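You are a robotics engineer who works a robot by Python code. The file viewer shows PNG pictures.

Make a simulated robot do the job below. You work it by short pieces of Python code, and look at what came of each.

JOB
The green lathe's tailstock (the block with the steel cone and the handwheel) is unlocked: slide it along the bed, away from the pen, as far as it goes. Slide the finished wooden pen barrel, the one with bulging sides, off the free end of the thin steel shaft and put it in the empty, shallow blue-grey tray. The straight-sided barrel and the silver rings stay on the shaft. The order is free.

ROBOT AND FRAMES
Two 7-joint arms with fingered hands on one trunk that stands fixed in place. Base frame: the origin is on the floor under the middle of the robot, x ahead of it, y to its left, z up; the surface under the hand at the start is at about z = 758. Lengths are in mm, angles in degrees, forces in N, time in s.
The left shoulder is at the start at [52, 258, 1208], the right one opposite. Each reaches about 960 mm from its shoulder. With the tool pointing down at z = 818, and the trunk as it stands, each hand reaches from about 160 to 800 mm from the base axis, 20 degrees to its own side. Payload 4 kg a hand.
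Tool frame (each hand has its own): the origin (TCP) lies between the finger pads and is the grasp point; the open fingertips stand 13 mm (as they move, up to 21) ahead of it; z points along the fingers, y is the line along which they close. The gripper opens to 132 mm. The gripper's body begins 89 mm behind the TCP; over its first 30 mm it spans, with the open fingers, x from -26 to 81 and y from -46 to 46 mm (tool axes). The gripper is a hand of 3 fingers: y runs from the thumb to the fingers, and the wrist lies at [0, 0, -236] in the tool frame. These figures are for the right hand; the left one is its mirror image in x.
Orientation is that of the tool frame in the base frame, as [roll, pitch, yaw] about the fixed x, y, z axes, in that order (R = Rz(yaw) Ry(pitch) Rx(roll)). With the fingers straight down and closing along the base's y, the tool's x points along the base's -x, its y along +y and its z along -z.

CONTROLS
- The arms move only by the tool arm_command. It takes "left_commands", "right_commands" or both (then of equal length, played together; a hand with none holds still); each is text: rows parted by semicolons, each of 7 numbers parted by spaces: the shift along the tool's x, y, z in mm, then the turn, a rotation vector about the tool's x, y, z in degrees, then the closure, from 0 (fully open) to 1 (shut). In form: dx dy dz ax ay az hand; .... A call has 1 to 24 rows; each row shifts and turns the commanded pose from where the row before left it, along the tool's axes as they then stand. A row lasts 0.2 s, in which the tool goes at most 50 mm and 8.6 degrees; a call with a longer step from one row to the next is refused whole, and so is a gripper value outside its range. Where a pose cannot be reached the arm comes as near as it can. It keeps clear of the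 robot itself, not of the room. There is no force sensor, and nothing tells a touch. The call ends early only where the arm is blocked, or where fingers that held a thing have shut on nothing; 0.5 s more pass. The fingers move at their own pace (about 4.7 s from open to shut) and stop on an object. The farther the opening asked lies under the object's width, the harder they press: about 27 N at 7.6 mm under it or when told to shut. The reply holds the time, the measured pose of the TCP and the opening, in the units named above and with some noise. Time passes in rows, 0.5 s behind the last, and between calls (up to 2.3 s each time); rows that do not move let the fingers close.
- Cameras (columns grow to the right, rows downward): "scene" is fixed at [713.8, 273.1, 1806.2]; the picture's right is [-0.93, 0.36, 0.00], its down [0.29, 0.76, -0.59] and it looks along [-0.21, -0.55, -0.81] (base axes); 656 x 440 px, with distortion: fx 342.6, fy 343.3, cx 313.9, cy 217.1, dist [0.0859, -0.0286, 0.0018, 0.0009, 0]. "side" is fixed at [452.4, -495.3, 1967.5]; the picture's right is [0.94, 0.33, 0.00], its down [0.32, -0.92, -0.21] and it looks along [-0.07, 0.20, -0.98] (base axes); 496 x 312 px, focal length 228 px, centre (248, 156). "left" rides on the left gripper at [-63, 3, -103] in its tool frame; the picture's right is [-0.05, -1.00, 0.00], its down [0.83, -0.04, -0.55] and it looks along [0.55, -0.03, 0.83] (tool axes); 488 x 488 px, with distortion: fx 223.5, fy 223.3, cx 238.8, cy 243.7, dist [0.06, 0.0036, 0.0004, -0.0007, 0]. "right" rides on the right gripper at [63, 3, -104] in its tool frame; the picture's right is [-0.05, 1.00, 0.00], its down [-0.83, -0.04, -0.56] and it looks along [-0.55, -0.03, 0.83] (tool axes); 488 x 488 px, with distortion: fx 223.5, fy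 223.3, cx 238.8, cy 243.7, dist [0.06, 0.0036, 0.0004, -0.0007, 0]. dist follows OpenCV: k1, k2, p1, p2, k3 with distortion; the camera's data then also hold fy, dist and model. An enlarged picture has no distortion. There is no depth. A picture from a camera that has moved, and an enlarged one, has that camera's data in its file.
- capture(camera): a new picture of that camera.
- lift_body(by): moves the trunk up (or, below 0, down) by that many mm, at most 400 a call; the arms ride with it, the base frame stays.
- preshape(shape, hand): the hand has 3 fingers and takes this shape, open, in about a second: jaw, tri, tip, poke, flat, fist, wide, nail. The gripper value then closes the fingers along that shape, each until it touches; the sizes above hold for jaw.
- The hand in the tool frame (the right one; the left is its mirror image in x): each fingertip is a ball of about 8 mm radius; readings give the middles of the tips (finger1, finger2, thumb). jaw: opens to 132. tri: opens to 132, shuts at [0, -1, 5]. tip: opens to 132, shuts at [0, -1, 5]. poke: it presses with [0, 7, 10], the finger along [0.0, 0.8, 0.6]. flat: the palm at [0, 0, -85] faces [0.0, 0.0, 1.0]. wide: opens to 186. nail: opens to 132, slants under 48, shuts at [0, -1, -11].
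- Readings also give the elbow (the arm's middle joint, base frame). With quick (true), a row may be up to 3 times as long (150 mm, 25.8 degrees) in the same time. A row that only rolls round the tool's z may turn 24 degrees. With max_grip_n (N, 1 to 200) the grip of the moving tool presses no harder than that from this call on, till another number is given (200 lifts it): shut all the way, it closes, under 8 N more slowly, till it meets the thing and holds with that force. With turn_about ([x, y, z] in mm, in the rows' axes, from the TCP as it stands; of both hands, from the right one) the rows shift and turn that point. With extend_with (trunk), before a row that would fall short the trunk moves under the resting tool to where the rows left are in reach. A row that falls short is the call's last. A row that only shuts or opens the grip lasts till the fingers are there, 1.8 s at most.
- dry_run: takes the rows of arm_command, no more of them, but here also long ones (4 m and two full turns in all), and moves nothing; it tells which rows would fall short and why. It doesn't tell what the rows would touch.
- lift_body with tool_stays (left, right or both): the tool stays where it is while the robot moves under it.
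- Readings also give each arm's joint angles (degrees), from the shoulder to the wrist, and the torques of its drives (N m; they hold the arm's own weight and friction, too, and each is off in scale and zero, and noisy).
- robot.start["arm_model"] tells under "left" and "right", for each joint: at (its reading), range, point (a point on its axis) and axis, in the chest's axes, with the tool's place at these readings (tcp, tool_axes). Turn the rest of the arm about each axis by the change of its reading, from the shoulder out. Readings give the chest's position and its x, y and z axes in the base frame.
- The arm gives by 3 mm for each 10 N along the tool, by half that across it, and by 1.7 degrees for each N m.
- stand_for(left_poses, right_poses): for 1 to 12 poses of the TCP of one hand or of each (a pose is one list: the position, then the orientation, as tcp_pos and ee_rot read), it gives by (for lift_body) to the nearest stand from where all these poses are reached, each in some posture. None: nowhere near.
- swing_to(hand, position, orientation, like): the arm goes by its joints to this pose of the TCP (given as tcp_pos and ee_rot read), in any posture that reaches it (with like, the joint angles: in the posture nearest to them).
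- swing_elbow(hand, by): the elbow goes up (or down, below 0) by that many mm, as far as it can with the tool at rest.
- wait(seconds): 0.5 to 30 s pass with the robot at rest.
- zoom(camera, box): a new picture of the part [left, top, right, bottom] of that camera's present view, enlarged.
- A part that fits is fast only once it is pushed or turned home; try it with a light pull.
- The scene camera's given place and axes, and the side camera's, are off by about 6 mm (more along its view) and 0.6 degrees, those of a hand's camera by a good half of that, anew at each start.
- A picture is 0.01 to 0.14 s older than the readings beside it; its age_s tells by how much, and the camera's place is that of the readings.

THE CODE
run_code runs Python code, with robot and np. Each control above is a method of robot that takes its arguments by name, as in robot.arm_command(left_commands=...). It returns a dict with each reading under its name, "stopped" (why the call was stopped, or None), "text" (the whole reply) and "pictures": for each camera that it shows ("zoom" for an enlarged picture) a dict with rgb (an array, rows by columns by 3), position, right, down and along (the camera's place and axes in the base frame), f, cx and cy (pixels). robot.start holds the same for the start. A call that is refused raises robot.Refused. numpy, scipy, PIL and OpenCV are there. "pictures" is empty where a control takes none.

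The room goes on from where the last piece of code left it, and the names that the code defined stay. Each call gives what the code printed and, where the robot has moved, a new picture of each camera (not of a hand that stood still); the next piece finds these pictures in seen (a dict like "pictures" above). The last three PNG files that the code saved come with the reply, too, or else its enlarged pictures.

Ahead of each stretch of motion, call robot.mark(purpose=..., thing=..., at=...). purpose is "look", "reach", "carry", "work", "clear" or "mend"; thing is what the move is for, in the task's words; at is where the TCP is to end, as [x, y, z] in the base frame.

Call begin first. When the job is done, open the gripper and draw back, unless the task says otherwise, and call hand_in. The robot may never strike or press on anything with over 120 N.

Request:
begin()

```text
The code runs in /workdir/runs/start0.
time: 0.0
left_tcp_pos: [490.9, -5.2, 1289.3]
left_ee_rot: [180.0, 0.0, 180.0]
left_finger_gap: 131.8
left_shape: jaw
left_fingertips: [[-12.3, 74.3, 5.0], [11.8, 73.7, 4.8], [-0.6, -74.6, 4.7]]
left_joint angles: [122.8, 13.0, -77.7, 67.1, -72.4, 115.2, -29.2]
left_joint torques: [19.62, -0.09, 8.28, -2.79, 0.79, 0.0, -0.02]
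left_elbow: [353.3, 306.2, 1360.7]
right_tcp_pos: [367.2, -526.7, 1299.6]
right_ee_rot: [179.9, -0.1, 180.0]
right_finger_gap: 131.9
right_shape: jaw
right_fingertips: [[11.9, 74.2, 4.4], [-12.1, 73.6, 4.8], [-1.0, -75.3, 4.1]]
right_joint angles: [27.8, 130.3, -8.4, 88.0, -51.8, 105.1, 82.8]
right_joint torques: [6.06, 11.54, 7.26, -3.98, 0.7, -0.2, 0.16]
right_elbow: [6.8, -520.3, 1421.6]
trunk travel left (down, up): [-240.0, 221.0]
chest position: [16.4, -2.2, 1212.0]
chest axes: [[0.9916, 0.0, -0.1294], [0.0002, 1.0, 0.0019], [0.1294, -0.0019, 0.9916]]
at 0 s; pictures: scene, right, left, side
```

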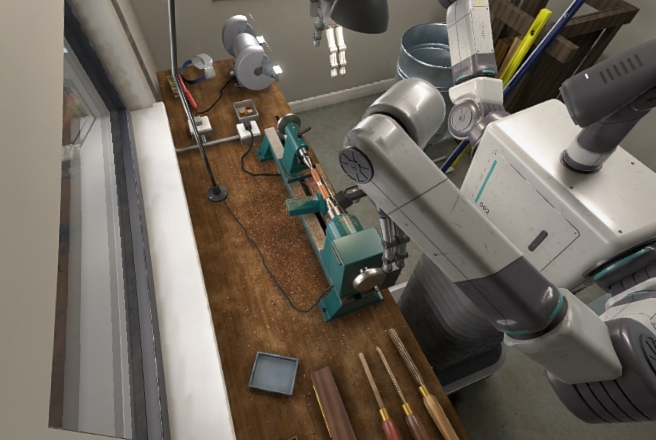

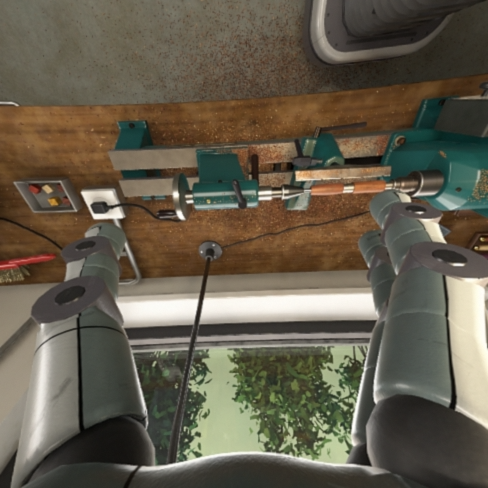

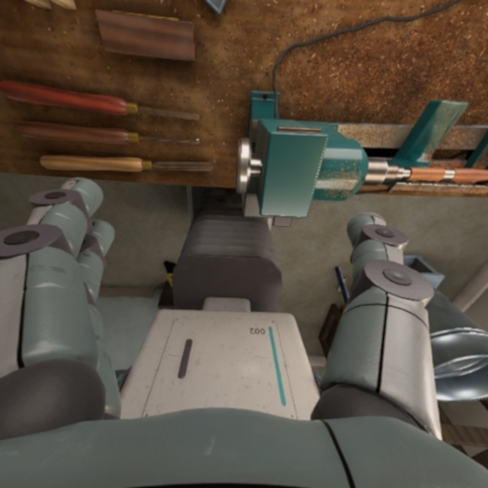

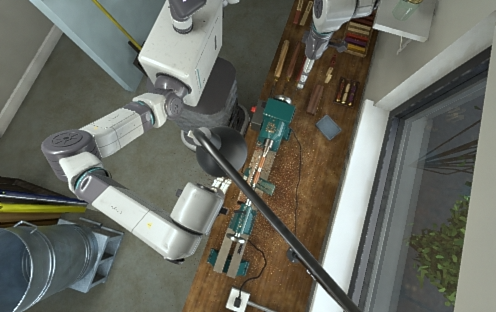

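```python
from PIL import Image
import cv2, json
print(robot.start.keys())
print(robot.start['arm_model'])
for k,p in robot.start['pictures'].items():
    print(k,{a:b for a,b in p.items() if a!='rgb'})
Z={}
def zoom(name,cam,box):
    r=robot.zoom(camera=cam,box=box)
    p=r['pictures']['zoom']; Z[name]=p
    Image.fromarray(p['rgb']).save(name+'.png')
    print(name,p['rgb'].shape,{a:b for a,b in p.items() if a!='rgb'})
    return p
zoom('r1','right',[150,120,300,270])
zoom('r2','right',[270,110,420,260])
zoom('s1','scene',[245,100,385,240])
```

```text
dict_keys(['stopped', 'text', 'time', 'left_tcp_pos', 'left_ee_rot', 'left_finger_gap', 'left_shape', 'left_fingertips', 'left_joint angles', 'left_joint torques', 'left_elbow', 'right_tcp_pos', 'right_ee_rot', 'right_finger_gap', 'right_shape', 'right_fingertips', 'right_joint angles', 'right_joint torques', 'right_elbow', 'trunk travel left (down, up)', 'chest position', 'chest axes', 'pictures', 'arm_model'])
{'left': {'at': [122.76, 13.04, -77.74, 67.12, -72.37, 115.18, -29.21], 'range': [[-66.0, 170.0], [-23.0, 147.0], [-147.0, 147.0], [2.0, 144.0], [-164.0, 164.0], [-115.0, 115.0], [-172.0, 172.0]], 'point': [[36.2, 186.9, 0.2], [36.2, 260.4, 0.1], [119.5, 283.5, 54.0], [316.1, 307.3, 189.3], [384.5, 231.6, 258.4], [424.8, 0.1, 373.1], [432.0, 0.0, 318.6]], 'axis': [[-0.0002, -1.0, 0.0018], [-0.5437, 0.0017, 0.8393], [-0.8177, -0.2264, -0.5292], [0.5714, -0.2085, -0.7937], [-0.3818, 0.7885, -0.4821], [0.8654, 0.4882, 0.1132], [-0.1313, 0.0029, 0.9913]], 'slides': [False, False, False, False, False, False, False], 'tcp': [455.8, -0.6, 138.8], 'tool_axes': [[-0.9913, -0.0003, -0.1313], [0.0001, 1.0, -0.0029], [0.1313, -0.0029, -0.9913]]}, 'right': {'at': [27.75, 130.28, -8.38, 88.04, -51.81, 105.12, 82.85], 'range':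 [[-66.0, 170.0], [-23.0, 147.0], [-147.0, 147.0], [2.0, 144.0], [-164.0, 164.0], [-115.0, 115.0], [-172.0, 172.0]], 'point': [[36.1, -182.4, 0.9], [36.1, -255.9, 1.0], [5.2, -333.6, 59.4], [-37.6, -517.6, 207.0], [60.9, -555.8, 270.5], [300.7, -521.5, 368.8], [307.9, -521.6, 314.3]], 'axis': [[-0.0002, -1.0, 0.0018], [-0.8835, -0.0006, -0.4684], [-0.303, -0.7618, 0.5726], [-0.2247, 0.641, 0.7339], [0.9152, -0.1197, 0.3847], [0.124, 0.9922, 0.0137], [0.1313, -0.0027, -0.9913]], 'slides': [False, False, False, False, False, False, False], 'tcp': [331.8, -522.1, 134.5], 'tool_axes': [[-0.9913, 0.0002, -0.1313], [0.0006, 1.0, -0.0026], [0.1313, -0.0027, -0.9913]]}}
scene {'position': array([ 713.8,  273.1, 1806.2]), 'right': array([-0.9323,  0.3616,  0.    ]), 'down': array([ 0.2931,  0.7558, -0.5855]), 'along': array([-0.2117, -0.5459, -0.8106]), 'f': 342.6, 'cx': 313.9, 'cy': 217.1, 'fy': 343.3, 'dist': array([ 0.0859, -0.0286,  0.0018,  0.0009,  0.    ]), 'model': 'radial', 'age_s': 0.12}
right {'position': array([ 304.5, -524.8, 1401.5]), 'right': array([0.05  , 0.9987, 0.0023]), 'down': array([ 0.8306, -0.0427,  0.5552]), 'along': array([ 0.5546, -0.0259, -0.8317]), 'f': 223.5, 'cx': 238.8, 'cy': 243.7, 'fy': 223.3, 'dist': array([ 0.06  ,  0.0036,  0.0004, -0.0007,  0.    ]), 'model': 'radial', 'age_s': 0.111}
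left {'position': array([ 5.538e+02, -1.200e+00,  1.390e+03]), 'right': array([ 5.280e-02, -9.986e-01, -6.000e-04]), 'down': array([-0.8307, -0.0442,  0.555 ]), 'along': array([-0.5542, -0.0288, -0.8319]), 'f': 223.5, 'cx': 238.8, 'cy': 243.7, 'fy': 223.3, 'dist': array([ 0.06  ,  0.0036,  0.0004, -0.0007,  0.    ]), 'model': 'radial', 'age_s': 0.096}
side {'position': array([ 452.4, -495.3, 1967.5]), 'right': array([0.945 , 0.3269, 0.    ]), 'down': array([ 0.3196, -0.9238, -0.2108]), 'along': array([-0.0689,  0.1992, -0.9775]), 'f': 228.1, 'cx': 248.0, 'cy': 156.0, 'age_s': 0.109}
r1 (488, 488, 3) {'position': array([ 304.5, -524.8, 1401.5]), 'right': array([0.05  , 0.9987, 0.0023]), 'down': array([ 0.8306, -0.0427,  0.5552]), 'along': array([ 0.5546, -0.0259, -0.8317]), 'f': 733.4, 'cx': 288.1, 'cy': 400.4, 'age_s': 0.111}
r2 (488, 488, 3) {'position': array([ 304.5, -524.8, 1401.5]), 'right': array([0.05  , 0.9987, 0.0023]), 'down': array([ 0.8306, -0.0427,  0.5552]), 'along': array([ 0.5546, -0.0259, -0.8317]), 'f': 740.3, 'cx': -96.2, 'cy': 433.9, 'age_s': 0.111}
s1 (444, 656, 3) {'position': array([ 713.8,  273.1, 1806.2]), 'right': array([-0.9323,  0.3616,  0.    ]), 'down': array([ 0.2931,  0.7558, -0.5855]), 'along': array([-0.2117, -0.5459, -0.8106]), 'f': 1095.5, 'cx': 324.4, 'cy': 370.8, 'age_s': 0.12}
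at 0 s; pictures: r1.png, r2.png, s1.png
```

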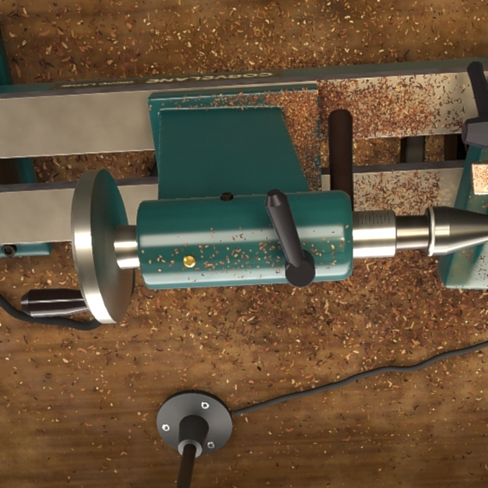

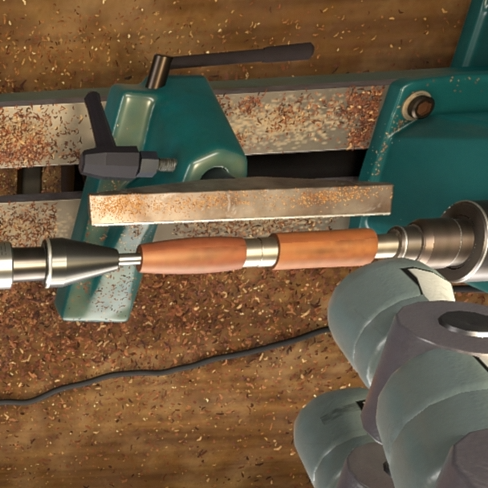

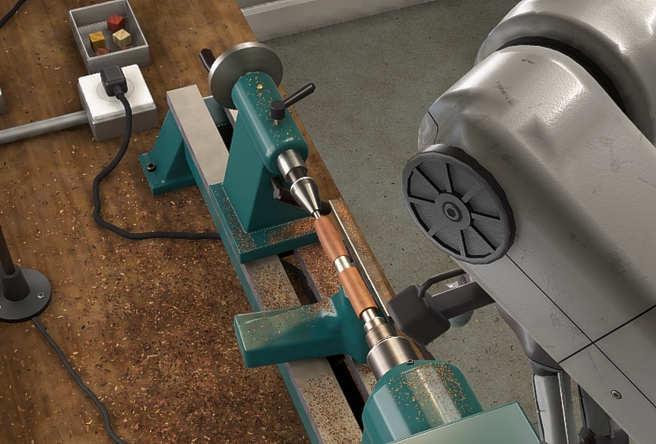

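```python
zoom('d1','side',[195,170,305,290])
zoom('d2','side',[215,90,355,220])
zoom('l1','left',[348,95,488,235])
```

```text
d1 (312, 496, 3) {'position': array([ 452.4, -495.3, 1967.5]), 'right': array([0.945 , 0.3269, 0.    ]), 'down': array([ 0.3196, -0.9238, -0.2108]), 'along': array([-0.0689,  0.1992, -0.9775]), 'f': 593.1, 'cx': 242.8, 'cy': -36.4, 'age_s': 0.109}
d2 (312, 496, 3) {'position': array([ 452.4, -495.3, 1967.5]), 'right': array([0.945 , 0.3269, 0.    ]), 'down': array([ 0.3196, -0.9238, -0.2108]), 'along': array([-0.0689,  0.1992, -0.9775]), 'f': 547.5, 'cx': 159.2, 'cy': 158.4, 'age_s': 0.109}
l1 (488, 488, 3) {'position': array([ 5.538e+02, -1.200e+00,  1.390e+03]), 'right': array([ 5.280e-02, -9.986e-01, -6.000e-04]), 'down': array([-0.8307, -0.0442,  0.555 ]), 'along': array([-0.5542, -0.0288, -0.8319]), 'f': 807.2, 'cx': -360.3, 'cy': 517.8, 'age_s': 0.096}
at 0 s; pictures: d1.png, d2.png, l1.png
```

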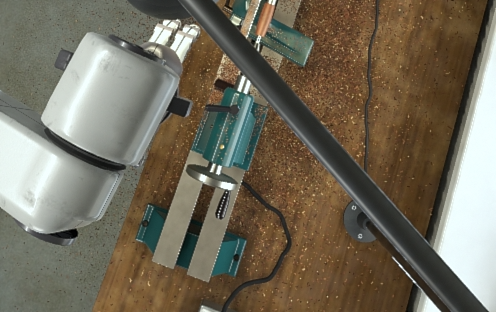

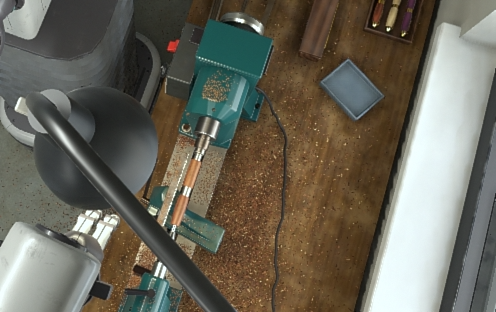

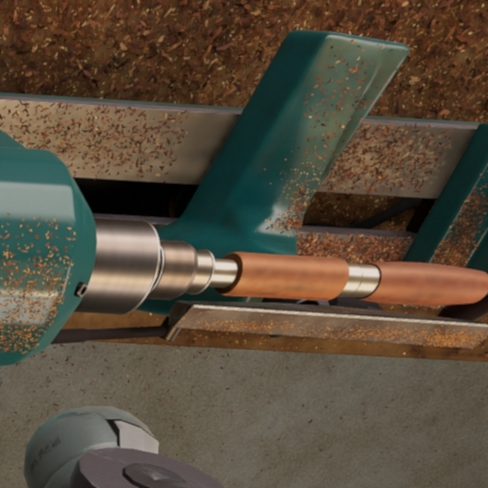

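```python
from scipy.spatial.transform import Rotation as Rot
S0=robot.start['pictures']
def ray(p,u,v):
    if isinstance(p,str): p=Z[p]
    fy=p.get('fy',p['f'])
    if 'dist' in p:
        K=np.array([[p['f'],0,p['cx']],[0,fy,p['cy']],[0,0,1.]])
        x,y=cv2.undistortPoints(np.array([[[u,v]]],float),K,np.array(p['dist'],float))[0,0]
    else: x,y=(u-p['cx'])/p['f'],(v-p['cy'])/fy
    d=x*np.array(p['right'])+y*np.array(p['down'])+np.array(p['along'])
    return np.array(p['position'],float),d/np.linalg.norm(d)
def tri(*obs):
    A=np.zeros((3,3));b=np.zeros(3);rs=[ray(*o) for o in obs]
    for o,d in rs:
        M=np.eye(3)-np.outer(d,d);A+=M;b+=M@o
    X=np.linalg.solve(A,b)
    return X.round(1),[round(float(np.linalg.norm(np.cross(X-o,d))),1) for o,d in rs]
def onz(p,u,v,z,ax=2):
    o,d=ray(p,u,v);return (o+d*(z-o[ax])/d[ax]).round(1)
def proj(p,X):
    if isinstance(p,str): p=Z[p]
    X=np.atleast_2d(np.array(X,float))-p['position']
    c=np.stack([X@p['right'],X@p['down'],X@p['along']],1)
    K=np.array([[p['f'],0,p['cx']],[0,p.get('fy',p['f']),p['cy']],[0,0,1.]])
    return cv2.projectPoints(c,np.zeros(3),np.zeros(3),K,np.array(p.get('dist',np.zeros(5)),float))[0][:,0]
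print('mid ring',tri(('r2',261,252),('s1',343,264),('l1',362,281),('d2',187,191)))
print('mid ring hands',tri(('r2',261,252),('l1',362,281)))
print('str barrel head end',tri(('r2',376,247),('s1',368,311),('l1',232,274),('d2',197,161)))
print('str barrel head end',tri(('r2',376,247),('l1',232,274)))
print('bulge free end',tri(('r2',140,259),('s1',320,219),('d2',176,224)))
print('oil cap',tri(('r1',190,261),('s1',260,87),('d1',222,147)))
print('lamp base',tri(('r1',195,422),('s1',15,295),('d1',361,221)))
zoom('s2','scene',[230,330,320,420])
zoom('s3','scene',[290,0,410,90])
zoom('s4','scene',[250,105,330,185])
```

```text
mid ring (array([ 452. , -344.9, 1028.2]), [2.8, 11.9, 10.6, 2.6])
mid ring hands (array([ 454.3, -340.3, 1018.1]), [1.3, 1.3])
str barrel head end (array([ 451.8, -286.1, 1026.8]), [2.3, 11.4, 11.3, 1.5])
str barrel head end (array([ 454.4, -279.2, 1017.8]), [1.0, 1.0])
bulge free end (array([ 450. , -408.5, 1039. ]), [4.5, 4.3, 4.5])
oil cap (array([ 449.2, -581.1, 1064.4]), [4.4, 4.5, 1.1])
lamp base (array([ 745. , -647.1,  783.3]), [7.3, 12.6, 6.5])
s2 (444, 656, 3) {'position': array([ 713.8,  273.1, 1806.2]), 'right': array([-0.9323,  0.3616,  0.    ]), 'down': array([ 0.2931,  0.7558, -0.5855]), 'along': array([-0.2117, -0.5459, -0.8106]), 'f': 1771.0, 'cx': 526.5, 'cy': -574.1, 'age_s': 0.12}
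s3 (444, 656, 3) {'position': array([ 713.8,  273.1, 1806.2]), 'right': array([-0.9323,  0.3616,  0.    ]), 'down': array([ 0.2931,  0.7558, -0.5855]), 'along': array([-0.2117, -0.5459, -0.8106]), 'f': 1761.1, 'cx': 145.7, 'cy': 1086.2, 'age_s': 0.12}
s4 (444, 656, 3) {'position': array([ 713.8,  273.1, 1806.2]), 'right': array([-0.9323,  0.3616,  0.    ]), 'down': array([ 0.2931,  0.7558, -0.5855]), 'along': array([-0.2117, -0.5459, -0.8106]), 'f': 1922.7, 'cx': 461.4, 'cy': 623.0, 'age_s': 0.12}
at 0 s; pictures: s2.png, s3.png, s4.png
```

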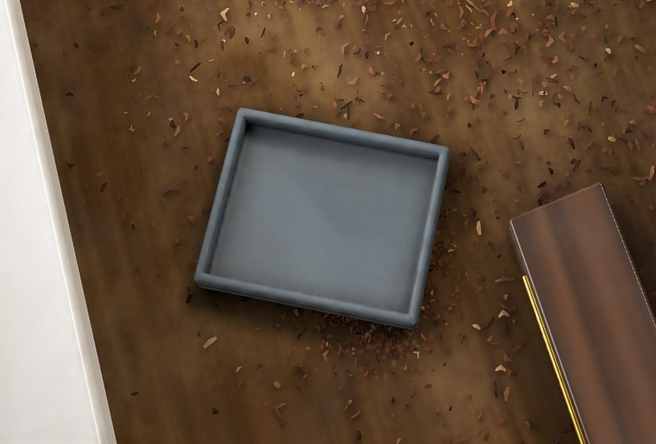

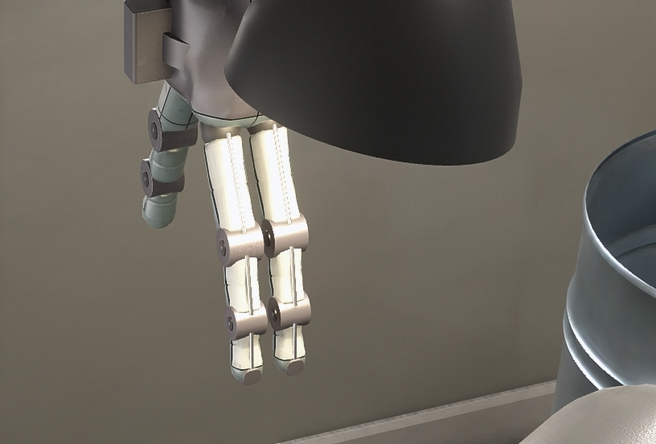

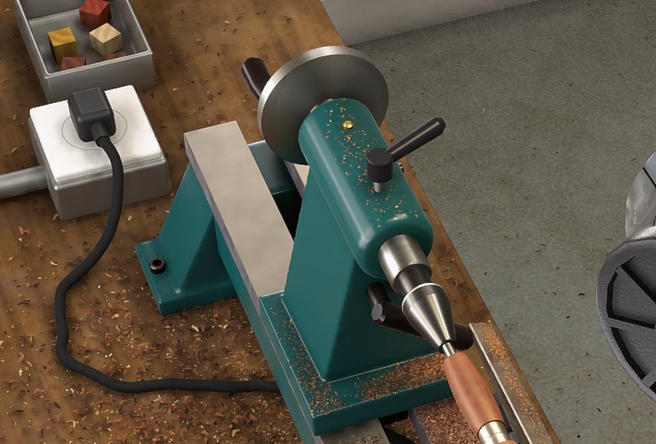

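```python
zoom('r3','right',[255,150,337,232])
zoom('r4','right',[100,110,200,210])
zoom('d3','side',[180,110,280,190])
```

```text
r3 (488, 488, 3) {'position': array([ 304.5, -524.8, 1401.5]), 'right': array([0.05  , 0.9987, 0.0023]), 'down': array([ 0.8306, -0.0427,  0.5552]), 'along': array([ 0.5546, -0.0259, -0.8317]), 'f': 1342.0, 'cx': -96.1, 'cy': 557.5, 'age_s': 0.111}
r4 (488, 488, 3) {'position': array([ 304.5, -524.8, 1401.5]), 'right': array([0.05  , 0.9987, 0.0023]), 'down': array([ 0.8306, -0.0427,  0.5552]), 'along': array([ 0.5546, -0.0259, -0.8317]), 'f': 1114.3, 'cx': 675.9, 'cy': 652.4, 'age_s': 0.111}
d3 (312, 496, 3) {'position': array([ 452.4, -495.3, 1967.5]), 'right': array([0.945 , 0.3269, 0.    ]), 'down': array([ 0.3196, -0.9238, -0.2108]), 'along': array([-0.0689,  0.1992, -0.9775]), 'f': 889.6, 'cx': 318.2, 'cy': 179.4, 'age_s': 0.109}
at 0 s; pictures: r3.png, r4.png, d3.png
```

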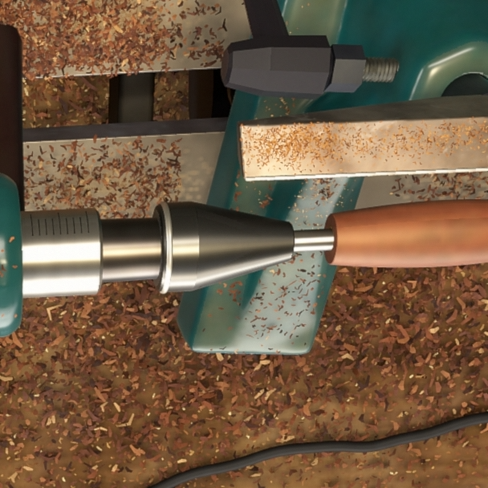

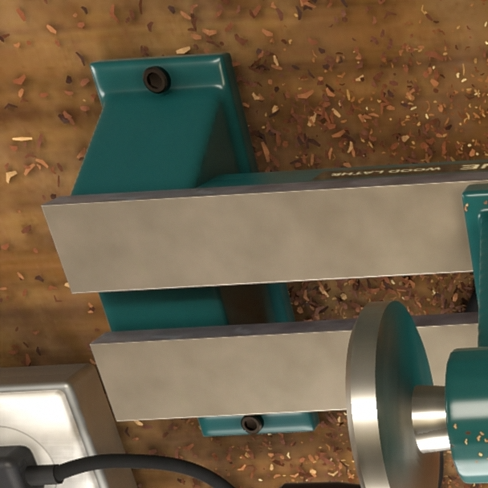

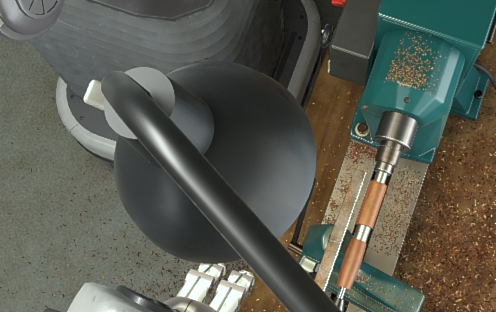

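```python
zoom('d4','side',[200,195,283,247])
zoom('d5','side',[218,135,301,187])
zoom('d6','side',[190,230,273,282])
```

```text
d4 (312, 496, 3) {'position': array([ 452.4, -495.3, 1967.5]), 'right': array([0.945 , 0.3269, 0.    ]), 'down': array([ 0.3196, -0.9238, -0.2108]), 'along': array([-0.0689,  0.1992, -0.9775]), 'f': 1363.1, 'cx': 286.8, 'cy': -232.4, 'age_s': 0.109}
d5 (312, 496, 3) {'position': array([ 452.4, -495.3, 1967.5]), 'right': array([0.945 , 0.3269, 0.    ]), 'down': array([ 0.3196, -0.9238, -0.2108]), 'along': array([-0.0689,  0.1992, -0.9775]), 'f': 1363.1, 'cx': 179.3, 'cy': 126.1, 'age_s': 0.109}
d6 (312, 496, 3) {'position': array([ 452.4, -495.3, 1967.5]), 'right': array([0.945 , 0.3269, 0.    ]), 'down': array([ 0.3196, -0.9238, -0.2108]), 'along': array([-0.0689,  0.1992, -0.9775]), 'f': 1363.1, 'cx': 346.6, 'cy': -441.6, 'age_s': 0.109}
at 0 s; pictures: d4.png, d5.png, d6.png
```

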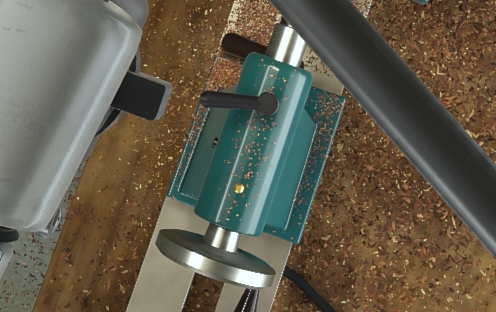

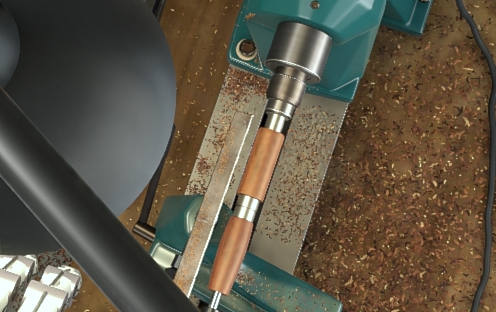

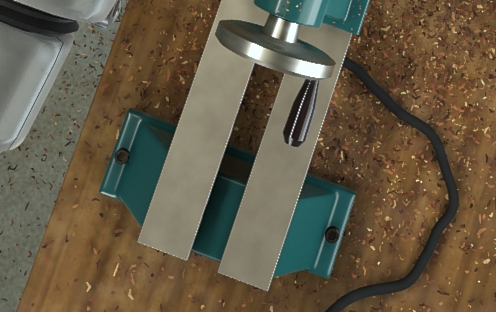

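```python
from scipy.optimize import least_squares
camof=lambda n:{'r':'right','l':'left','s':'scene','d':'side'}[n[0]]
OBS={
'A':[('r4',42,206),('d6',138,242)],
'B':[('r4',73,293),('d6',188,259)],
'C':[('r4',91,343),('d6',218,272),('s4',235,121)],
'D':[('r4',116,421),('d6',268,290),('s4',185,133)],
'bolt1':[('r4',156,79),('d6',122,156)],
'bolt2':[('r4',252,423),('d6',332,234),('s4',157,264)],
'oil':[('r1',190,261),('s4',348,124),('d4',239,188)],
'hub':[('r1',300,272),('s4',379,157),('d4',268,103)],
'levtip':[('r1',275,196),('s4',438,125),('d4',206,99)],
'ring':[('r2',261,252),('s1',343,264),('l1',362,281),('d5',246,208)],
'hbolt':[('r2',423,106),('d5',246,47)],
'strend':[('r2',376,247),('s1',368,311),('l1',232,274),('d5',271,131)],
'bulend':[('r3',331,240),('s4',453,358),('d5',219,290)],
'f1':[('s3',290,363)],'f2':[('s3',247,371)],'th':[('s3',158,214)],
't1':[('s2',240,108),('d2',356,120)],'t2':[('s2',449,147),('d2',320,84)],'t3':[('s2',417,328),('d2',348,59)],'t4':[('s2',194,284),('d2',384,95)],
'rest1':[('r2',392,213),('l1',190,305),('d5',254,115)],
}
KN={'f1':[355.3,-452.5,1295.2],'f2':[379.3,-453.1,1294.8],'th':[368.2,-602,1295.5]}
CAMS=['right','left','scene','side']
def corr(p,c):
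    # correction in camera frame
    R=np.stack([p['right'],p['down'],p['along']],1)
    q=dict(p);R2=R@Rot.from_rotvec(np.radians(c[3:])).as_matrix()
    q['position']=np.array(p['position'])+R@c[:3];q['right'],q['down'],q['along']=R2.T
    return q
def BA(extra=None):
    names=list(OBS)
    x0=np.concatenate([np.zeros(24)]+[np.array(KN[n]) if n in KN else tri(*OBS[n])[0] for n in names])
    def res(x):
        C={c:x[6*i:6*i+6] for i,c in enumerate(CAMS)};r=[]
        for c in CAMS:
            s=np.array([2,2,2.5,.2,.2,.2]) if c in('right','left') else np.array([3.5,3.5,7,.35,.35,.35])
            r+=list(C[c]/s)
        P={n:x[24+3*i:27+3*i] for i,n in enumerate(names)}
        for n in names:
            for z,u,v in OBS[n]:
                r+=list((proj(corr(Z[z],C[camof(z)]),P[n])[0]-[u,v])/1.5)
            if n in KN: r+=list((P[n]-KN[n])/1.5)
        if extra: r+=extra(P)
        return np.array(r)
    s=least_squares(res,x0,loss='soft_l1',f_scale=2)
    cov=np.linalg.inv(s.jac.T@s.jac);sd=np.sqrt(np.diag(cov))
    C={c:s.x[6*i:6*i+6] for i,c in enumerate(CAMS)}
    P={n:s.x[24+3*i:27+3*i] for i,n in enumerate(names)}
    for c in C:print(c,C[c].round(2))
    for i,n in enumerate(names):print(n,P[n].round(1),sd[24+3*i:27+3*i].round(1),[np.round(proj(corr(Z[z],C[camof(z)]),P[n])[0]-[u,v],1).tolist() for z,u,v in OBS[n]])
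    return C,P
def ex(P):
    return [(P[a][2]-P['A'][2])/.5 for a in 'BCD']+[(P[a][2]-P['t1'][2])/1 for a in('t2','t3','t4')]+[(P[a][2]-P['ring'][2])/.5 for a in('strend','bulend')]+[(P['bolt1'][2]-P['bolt2'][2])/.5]
C,P=BA(ex)
```

```text
right [-0.25  1.84  0.46 -0.02 -0.03 -0.02]
left [ 3.51  2.1  -0.62 -0.11  0.16  0.18]
scene [-1.3   2.96 -8.38 -0.7   0.18 -0.37]
side [-1.12 -0.47 -7.6  -0.11  0.28 -0.12]
A [ 404.1 -817.1  869.1] [1.9 4.1 4.9] [[-0.3, -0.2], [0.6, -0.3]]
B [ 443.3 -816.5  869.1] [1.9 4.1 4.9] [[0.2, -0.1], [-0.1, 0.4]]
C [ 467.7 -816.8  869. ] [1.9 4.1 4.9] [[-0.6, 0.6], [0.4, -0.7], [0.7, -0.2]]
D [ 506.9 -817.   869.1] [2.  4.1 4.9] [[0.4, -0.8], [-0.2, 0.3], [-0.9, 0.0]]
bolt1 [ 364.3 -787.2  779.1] [2.1 4.  5.8] [[0.2, -0.2], [0.1, 0.3]]
bolt2 [ 546.7 -786.8  779.1] [2.2 4.1 5.8] [[0.1, 0.3], [0.3, 0.5], [0.8, 0.0]]
oil [ 453.8 -582.8 1047.7] [1.5 2.3 2.9] [[-0.4, -0.2], [-0.3, -0.1], [0.2, -0.7]]
hub [ 453.6 -525.9 1068.9] [1.4 2.1 2.6] [[0.4, 0.2], [-0.0, 0.2], [-0.5, 0.5]]
levtip [ 414.4 -536.  1072.2] [1.4 2.1 2.6] [[-0.1, 0.4], [-0.7, 0.3], [-1.3, -0.6]]
ring [ 453.6 -343.6 1023.6] [1.6 2.  2.7] [[-1.7, 1.1], [0.7, 1.2], [-1.1, 0.5], [0.0, 0.3]]
hbolt [ 411.7 -195.1  889.7] [2.  3.4 5.7] [[0.4, -0.4], [0.6, 0.8]]
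strend [ 453.3 -283.3 1023.5] [1.6 2.  2.7] [[-1.0, 0.1], [0.2, 1.2], [0.8, 1.4], [1.6, -1.7]]
bulend [ 453.8 -406.1 1023.4] [1.5 1.9 2.7] [[1.1, 0.7], [0.5, -0.4], [-1.3, 2.6]]
f1 [ 355.3 -451.6 1293.9] [1.1 1.4 1.3] [[-0.1, -0.7]]
f2 [ 378.8 -452.3 1294.1] [1.1 1.4 1.2] [[-0.4, -0.4]]
th [ 368.3 -602.3 1296. ] [1.1 1.4 1.2] [[0.1, 0.3]]
t1 [769.2 -19.8 769.5] [3.6 3.6 7.4] [[0.0, 0.2], [-0.3, 0.7]]
t2 [665.9  41.9 769.4] [3.2 3.8 7.4] [[-0.3, -0.2], [-0.4, -1.6]]
t3 [712.2 121.8 769.4] [3.5 4.2 7.4] [[-0.2, -0.1], [-0.3, -0.9]]
t4 [816.7  59.2 769.6] [4.  4.  7.4] [[0.2, 0.1], [0.4, 1.1]]
rest1 [ 437.1 -275.3 1016. ] [1.6 2.  2.9] [[0.3, -1.8], [1.1, -1.5], [-0.0, -1.1]]
at 0 s; pictures: none, as the robot has not moved
```

```python
def cz(n): return corr(Z[n],C[camof(n)])
def T(*o): return tri(*[(cz(a),u,v) for a,u,v in o])
za=1023.5
for n,pts in {'r1':[(140,200),(143,288),(350,192),(352,280),(82,245),(97,170),(104,324),(24,303),(395,235),(433,232)],
 'r3':[(294,240),(331,240),(333,214),(333,266),(470,199),(470,266),(312,230),(312,251),(165,202),(165,293)],
 'r2':[(140,259),(246,253),(278,251),(376,247),(195,238),(195,275),(260,237),(260,267),(325,231),(325,269)],
 'd4':[(247,55),(311,76),(195,212),(260,236),(156,240),(275,277)]}.items():
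    for u,v in pts: print(n,(u,v),onz(cz(n),u,v,za))
print('base')
for u,v in [(168,196),(298,242),(346,97)]: print(onz(cz('d4'),u,v,890))
for u,v in [(150,95),(318,82)]: print(onz(cz('r1'),u,v,890))
for u,v in [(260,297),(314,416)]: print(onz(cz('s4'),u,v,890))
print('rest')
print(T(('r2',92,225),('s4',471,324)),T(('r2',89,195),('s4',492,323)),T(('r2',392,185),('d5',237,110)))
print('lamp')
print(T(('s3',372,112),('d3',216,161)))
for u,v in [(115,170),(316,155),(228,61),(205,262)]: print([onz(cz('d3'),u,v,z) for z in (1380,1400,1420)])
for u,v in [(226,75),(518,145),(440,165)]: print([onz(cz('s3'),u,v,z) for z in (1380,1400,1420)])
zoom('s5','scene',[130,0,400,220])
zoom('r5','right',[100,220,340,488])
zoom('d7','side',[130,100,400,312])
```

```text
r1 (140, 200) [ 428.6 -608.5 1023.5]
r1 (143, 288) [ 478.7 -615.  1023.5]
r1 (350, 192) [ 429.9 -498.4 1023.5]
r1 (352, 280) [ 479.8 -497.4 1023.5]
r1 (82, 245) [ 451.7 -644.  1023.5]
r1 (97, 170) [ 412.  -628.  1023.5]
r1 (104, 324) [ 500.2 -641.2 1023.5]
r1 (24, 303) [ 484.6 -684.2 1023.5]
r1 (395, 235) [ 454.7 -474.2 1023.5]
r1 (433, 232) [ 454.  -453.8 1023.5]
r3 (294, 240) [ 453.  -417.4 1023.5]
r3 (331, 240) [ 453.5 -406.6 1023.5]
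r3 (333, 214) [ 445.7 -407.  1023.5]
r3 (333, 266) [ 461.6 -404.9 1023.5]
r3 (470, 199) [ 443.2 -368.1 1023.5]
r3 (470, 266) [ 463.7 -364.3 1023.5]
r3 (312, 230) [ 450.2 -412.5 1023.5]
r3 (312, 251) [ 456.6 -411.7 1023.5]
r3 (165, 202) [ 439.6 -455.8 1023.5]
r3 (165, 293) [ 467.6 -454.2 1023.5]
r2 (140, 259) [ 453.7 -406.2 1023.5]
r2 (246, 253) [ 453.2 -350.6 1023.5]
r2 (278, 251) [ 452.9 -333.9 1023.5]
r2 (376, 247) [ 453.4 -282.8 1023.5]
r2 (195, 238) [ 443.6 -378.9 1023.5]
r2 (195, 275) [ 464.2 -375.5 1023.5]
r2 (260, 237) [ 444.8 -345.1 1023.5]
r2 (260, 267) [ 461.4 -341.5 1023.5]
r2 (325, 231) [ 443.3 -311.9 1023.5]
r2 (325, 269) [ 464.3 -306.4 1023.5]
d4 (247, 55) [ 429.9 -501.6 1023.5]
d4 (311, 76) [ 475.7 -500.5 1023.5]
d4 (195, 212) [ 431.3 -609.6 1023.5]
d4 (260, 236) [ 477.3 -609.8 1023.5]
d4 (156, 240) [ 412.9 -634.8 1023.5]
d4 (275, 277) [ 495.3 -630.9 1023.5]
base
[ 405.  -621.2  890. ]
[ 509.5 -620.3  890. ]
[ 509.8 -507.1  890. ]
[ 402.4 -620.   890. ]
[ 400.  -509.5  890. ]
[ 510.  -618.7  890. ]
[ 509.6 -506.7  890. ]
rest
(array([ 434.6, -431.7, 1018.7]), [1.1, 1.1]) (array([ 420.8, -433.3, 1012.7]), [0.9, 0.9]) (array([ 424.9, -275.6, 1010. ]), [0.5, 0.5])
lamp
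(array([ 353.4, -397.7, 1441.3]), [0.3, 0.3])
[array([ 279.4, -415.2, 1380. ]), array([ 285.2, -417.9, 1400. ]), array([ 291. , -420.6, 1420. ])]
[array([ 405.9, -359.9, 1380. ]), array([ 407.4, -364.5, 1400. ]), array([ 409. , -369.1, 1420. ])]
[array([ 325.1, -316. , 1380. ]), array([ 329.3, -322.1, 1400. ]), array([ 333.6, -328.2, 1420. ])]
[array([ 359.9, -454. , 1380. ]), array([ 362.9, -455.5, 1400. ]), array([ 366. , -456.9, 1420. ])]
[array([ 345.6, -569.2, 1380. ]), array([ 362.9, -529.9, 1400. ]), array([ 380.2, -490.5, 1420. ])]
[array([ 240.2, -456.7, 1380. ]), array([ 262.3, -422.6, 1400. ]), array([ 284.4, -388.4, 1420. ])]
[array([ 283.8, -453. , 1380. ]), array([ 303.9, -419. , 1400. ]), array([ 324., -385., 1420.])]
s5 (444, 656, 3) {'position': array([ 713.8,  273.1, 1806.2]), 'right': array([-0.9323,  0.3616,  0.    ]), 'down': array([ 0.2931,  0.7558, -0.5855]), 'along': array([-0.2117, -0.5459, -0.8106]), 'f': 710.3, 'cx': 426.0, 'cy': 437.7, 'age_s': 0.12}
r5 (488, 488, 3) {'position': array([ 304.5, -524.8, 1401.5]), 'right': array([0.05  , 0.9987, 0.0023]), 'down': array([ 0.8306, -0.0427,  0.5552]), 'along': array([ 0.5546, -0.0259, -0.8317]), 'f': 431.9, 'cx': 278.2, 'cy': 45.7, 'age_s': 0.111}
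d7 (312, 496, 3) {'position': array([ 452.4, -495.3, 1967.5]), 'right': array([0.945 , 0.3269, 0.    ]), 'down': array([ 0.3196, -0.9238, -0.2108]), 'along': array([-0.0689,  0.1992, -0.9775]), 'f': 335.7, 'cx': 223.0, 'cy': 82.4, 'age_s': 0.109}
at 0 s; pictures: s5.png, r5.png, d7.png
```

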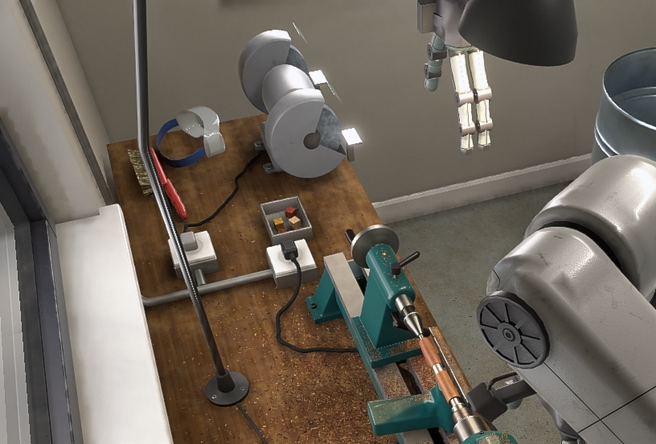

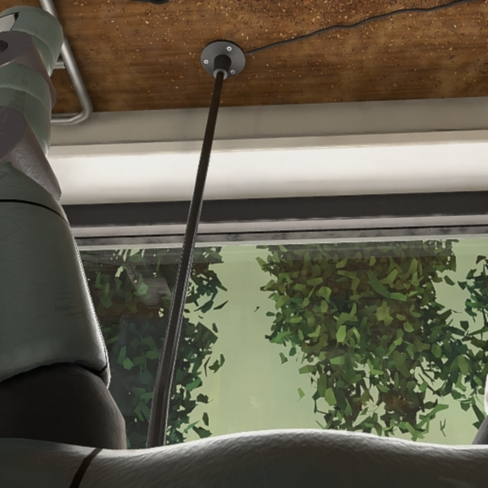

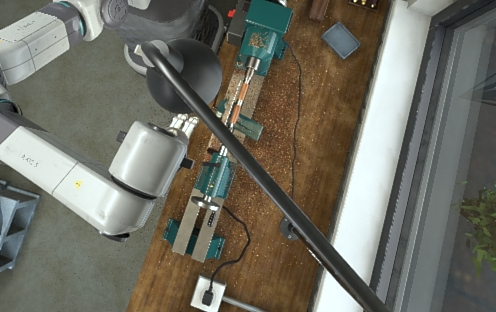

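```python
AM=robot.start['arm_model']
last=dict(robot.start)
def fk(q,hand='right',st=None):
    st=st or last
    m=AM[hand];R=np.eye(3);t=np.zeros(3);pts=[];axs=[]
    for i in range(7):
        p=np.array(m['point'][i]);a=np.array(m['axis'][i]);a=a/np.linalg.norm(a)
        pts.append(R@p+t);axs.append(R@a)
        Ri=Rot.from_rotvec(a*np.radians(q[i]-m['at'][i])).as_matrix()
        t=t+R@(p-Ri@p);R=R@Ri
    Cc=np.array(st['chest axes']).T;c=np.array(st['chest position'])
    return Cc@(R@np.array(m['tcp'])+t)+c, Cc@R@np.array(m['tool_axes']).T, np.array(pts)@Cc.T+c, np.array(axs)@Cc.T
print([np.round(a,2) for a in fk(last['right_joint angles'])])
def pose(st=None,hand='right'):
    st=st or last
    return np.array(st[hand+'_tcp_pos'],float),Rot.from_euler('xyz',st[hand+'_ee_rot'],degrees=True).as_matrix()
def Rtilt(th,yaw=0):
    # thumb on the robot's side; th>0: wrist leans away from the robot
    R0=np.array([[0,1,0],[1,0,0],[0,0,-1.]]).T
    return Rot.from_euler('z',yaw,degrees=True).as_matrix()@Rot.from_euler('y',th,degrees=True).as_matrix()@R0
def rows_of(p,R,way):
    out=[]
    for p2,R2,g in way:
        d=R.T@(np.array(p2)-p);a=Rot.from_matrix(R.T@R2).as_rotvec(degrees=True)
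        out.append(list(d)+list(a)+[g]);p,R=np.array(p2,float),R2
    return out
def txt(rows): return '; '.join(' '.join('%.3f'%v for v in r) for r in rows)
eul=lambda R:Rot.from_matrix(R).as_euler('xyz',degrees=True).round(2).tolist()
p,R=pose()
way=[([454,-578,1130],Rtilt(0),.3),([454,-578,1023],Rtilt(0),.3),([454,-780,1023],Rtilt(0),.3),([454,-780,1120],Rtilt(0),.3),([490,-378,1080],Rtilt(32),.7),([454,-378,1023],Rtilt(32),.7),([454,-470,1023],Rtilt(32),.7),([600,-400,1050],Rtilt(10),.7),([741,51,850],Rtilt(-5,30),.7),([741,51,775],Rtilt(-5,30),.7)]
r=robot.dry_run(right_commands=txt(rows_of(p,R,way)));print(r)
for th,yaw in [(0,30),(-10,30),(-15,30),(-20,30),(-25,30)]:
    print(th,yaw,robot.stand_for(right_poses=[[741,51,775]+eul(Rtilt(th,yaw))])['text'])
```

```text
[array([ 362.7 , -524.78, 1301.87]), array([[-1.,  0.,  0.],
       [ 0.,  1., -0.],
       [-0., -0., -1.]]), array([[  52.28, -184.6 , 1207.87],
       [  52.28, -258.1 , 1207.83],
       [  29.11, -335.89, 1269.6 ],
       [   5.58, -520.12, 1421.18],
       [ 111.38, -558.53, 1471.45],
       [ 361.85, -524.62, 1538.22],
       [ 362.01, -524.62, 1483.25]]), array([[-0.  , -1.  , -0.  ],
       [-0.94,  0.  , -0.35],
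       [-0.23, -0.76,  0.61],
       [-0.13,  0.64,  0.76],
       [ 0.96, -0.12,  0.26],
       [ 0.13,  0.99, -0.  ],
       [ 0.  , -0.  , -1.  ]])]
{'stopped': None, 'text': 'right hand would fall short: row 5, 6, 7, 8, 9, 10 (row 5: joint 2, 7 at its end (1 is at the shoulder); short by 67.0 mm and 6.0 degrees; the last pose is in reach with the trunk moved by -150.0 mm; with extend_with the robot looks for a place from which the rows are in reach)\nright fingertips at the last pose, as now bent (base frame): [[798.0, 99.0, 777.0], [810.0, 78.0, 777.0], [676.0, 14.0, 765.0]]', 'right hand would fall short': 'row 5, 6, 7, 8, 9, 10 (row 5: joint 2, 7 at its end (1 is at the shoulder); short by 67.0 mm and 6.0 degrees; the last pose is in reach with the trunk moved by -150.0 mm; with extend_with the robot looks for a place from which the rows are in reach)', 'right fingertips at the last pose, as now bent (base frame)': [[798.0, 99.0, 777.0], [810.0, 78.0, 777.0], [676.0, 14.0, 765.0]], 'pictures': {}}
0 30 by: None
-10 30 by: -100.0
-15 30 by: -100.0
-20 30 by: -100.0
-25 30 by: -100.0
at 0 s; pictures: scene, side
```

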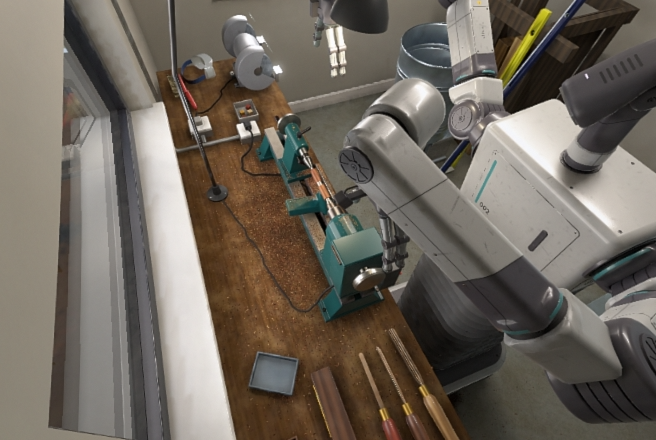

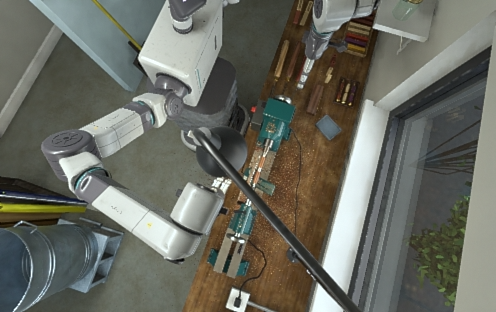

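```python
zoom('s6','scene',[305,195,425,325])
zoom('l2','left',[220,70,400,250])
zoom('d8','side',[235,88,325,152])
```

```text
s6 (444, 656, 3) {'position': array([ 713.8,  273.1, 1806.2]), 'right': array([-0.9323,  0.3616,  0.    ]), 'down': array([ 0.2931,  0.7558, -0.5855]), 'along': array([-0.2117, -0.5459, -0.8106]), 'f': 1181.0, 'cx': 153.5, 'cy': 76.0, 'age_s': 0.12}
l2 (488, 488, 3) {'position': array([ 5.538e+02, -1.200e+00,  1.390e+03]), 'right': array([ 5.280e-02, -9.986e-01, -6.000e-04]), 'down': array([-0.8307, -0.0442,  0.555 ]), 'along': array([-0.5542, -0.0288, -0.8319]), 'f': 621.6, 'cx': 52.2, 'cy': 468.8, 'age_s': 0.096}
d8 (312, 496, 3) {'position': array([ 452.4, -495.3, 1967.5]), 'right': array([0.945 , 0.3269, 0.    ]), 'down': array([ 0.3196, -0.9238, -0.2108]), 'along': array([-0.0689,  0.1992, -0.9775]), 'f': 1112.0, 'cx': 92.0, 'cy': 331.5, 'age_s': 0.109}
at 0 s; pictures: s6.png, l2.png, d8.png
```

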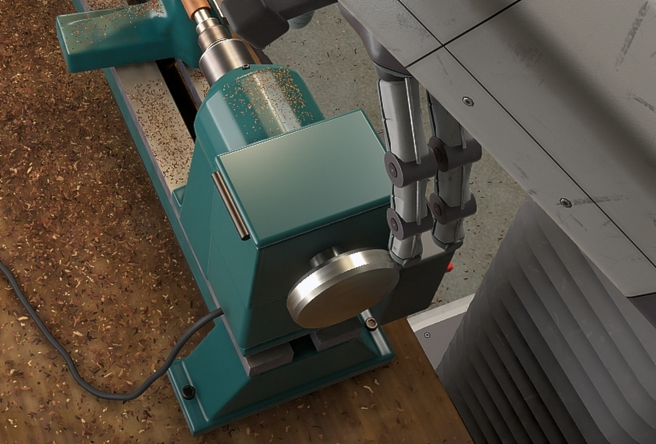

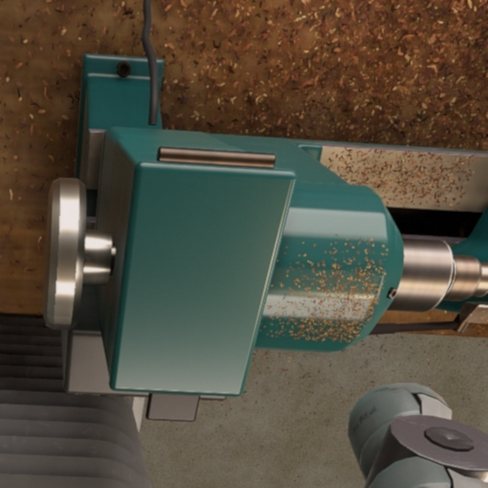

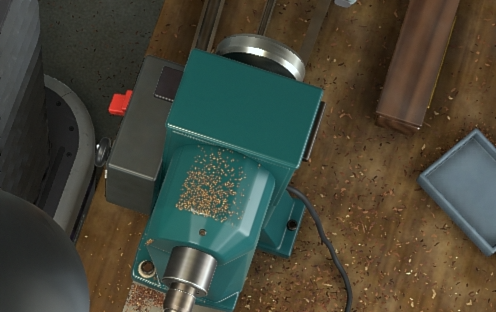

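```python
print(T(('s6',217,156),('l2',295,172),('d8',298,167)))
print(T(('s6',257,247),('l2',138,163),('d8',323,89)))
print(T(('s6',361,108),('l2',243,393),('d8',167,125)))
print(T(('l2',112,390),('d8',194,48)))
def ik(p,R,q0,hand='right',st=None,q2=None):
    rg=np.array(AM[hand]['range'])
    def res(q):
        P_,R_,_,_=fk(q,hand,st)
        r=list(P_-p)+list(Rot.from_matrix(R.T@R_).as_rotvec(degrees=True)*4)+list((q-q0)*.005)
        return np.array(r)
    s=least_squares(res,np.clip(q0,rg[:,0]+.1,rg[:,1]-.1),bounds=(rg[:,0],rg[:,1]),max_nfev=60)
    return s.x,np.linalg.norm(s.fun[:6])
def iks(p,R,hand='right',st=None,n=25):
    rg=np.array(AM[hand]['range']);rng=np.random.default_rng(0);out=[]
    for i in range(n):
        q,e=ik(np.array(p,float),R,rng.uniform(rg[:,0],rg[:,1]),hand,st)
        if e<1: out.append((q,fk(q,hand,st)[2]))
    out.sort(key=lambda a:a[1][3][2])
    for q,pts in out: print('  ',q.round(0),'elbow',pts[3].round(0),'wrist',pts[5].round(0))
    return out
for name,p,R in [('pick b25',[454,-378,1025],Rtilt(25)@np.diag([-1,-1,1])),('tray -15',[735,48,775],Rtilt(-15,25)@np.diag([-1,-1,1]))]:
    print(name);iks(p,R)
```

```text
(array([ 511.7, -119.9, 1076.4]), [1.6, 1.1, 0.6])
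(array([ 512.1,  -44.7, 1074.4]), [2.1, 2.9, 1.1])
(array([ 395., -121., 1075.]), [2.3, 3.1, 0.9])
(array([ 395.7,  -46.7, 1077.5]), [1.7, 1.7])
pick b25
   [  97.   67.  -83.  109.  111. -115. -133.] elbow [ 215. -558. 1212.] wrist [ 554. -378. 1239.]
   [  97.   67.  -83.  109.  111. -115. -133.] elbow [ 215. -558. 1212.] wrist [ 554. -378. 1239.]
   [  97.   67.  -83.  109.  111. -115. -133.] elbow [ 215. -558. 1212.] wrist [ 554. -378. 1239.]
   [-53. 119.  53.  89. -67. 104.  22.] elbow [ 222. -544. 1284.] wrist [ 554. -378. 1239.]
   [-47. 121.  45.  89. -63. 101.  20.] elbow [ 222. -539. 1301.] wrist [ 554. -378. 1239.]
   [ 137.   57. -142.   89.  -60.   98.   19.] elbow [ 222. -532. 1319.] wrist [ 554. -378. 1239.]
   [ 139.   56. -144.   89.  -59.   97.   18.] elbow [ 222. -530. 1324.] wrist [ 554. -378. 1239.]
   [ 139.  -23.  147.   93. -148.  -80.  148.] elbow [ 309. -141. 1399.] wrist [ 554. -379. 1239.]
   [ 139.  -23.  147.   93. -148.  -80.  148.] elbow [ 309. -141. 1399.] wrist [ 554. -379. 1239.]
   [ 139.  -23.  147.   93. -148.  -80.  148.] elbow [ 309. -141. 1399.] wrist [ 554. -379. 1239.]
   [140. -23. 133. 104.  32.  78. -50.] elbow [ 303. -147. 1411.] wrist [ 554. -378. 1239.]
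   [140. -23. 133. 104.  32.  78. -50.] elbow [ 303. -147. 1411.] wrist [ 554. -378. 1239.]
   [140. -23. 133. 104.  32.  78. -50.] elbow [ 303. -147. 1411.] wrist [ 554. -378. 1239.]
   [140. -23. 133. 104.  32.  78. -50.] elbow [ 303. -147. 1411.] wrist [ 554. -378. 1239.]
   [-26. 147.   1.  93. -33.  80.   3.] elbow [ 235. -443. 1429.] wrist [ 554. -378. 1239.]
   [146. -15. 141. 103.  23.  75. -43.] elbow [ 292. -187. 1440.] wrist [ 554. -378. 1239.]
tray -15
   [ 66. -23.  20.  26. 155.  69. -13.] elbow [ 338. -135. 1067.] wrist [ 680.   22. 1003.]
   [  70.  -12.  -67.   33.   47.  -68. -162.] elbow [ 347. -157. 1070.] wrist [ 680.   22. 1003.]
   [  71.  -11.  -72.   34.   52.  -67. -160.] elbow [ 351. -163. 1073.] wrist [ 680.   22. 1003.]
   [  73.  -10.  -78.   35.   58.  -65. -158.] elbow [ 356. -169. 1079.] wrist [ 680.   22. 1003.]
   [ 81. -19. 147.   2.  30.  57.  -8.] elbow [ 359. -167. 1089.] wrist [ 680.   22. 1003.]
   [ 80. -19. 118.   2.  59.  58.  -8.] elbow [ 364. -175. 1096.] wrist [ 680.   22. 1003.]
   [  76.  -16.  -21.    8. -164.   62.   -6.] elbow [ 363. -151. 1117.] wrist [ 679.   22. 1003.]
   [  76.  -16.  -21.    7. -164.   62.   -6.] elbow [ 363. -151. 1117.] wrist [ 679.   22. 1003.]
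   [ 79. -19.  42.   2. 135.  59.  -8.] elbow [ 371. -170. 1125.] wrist [ 680.   22. 1003.]
at 0 s; pictures: none, as the robot has not moved
```

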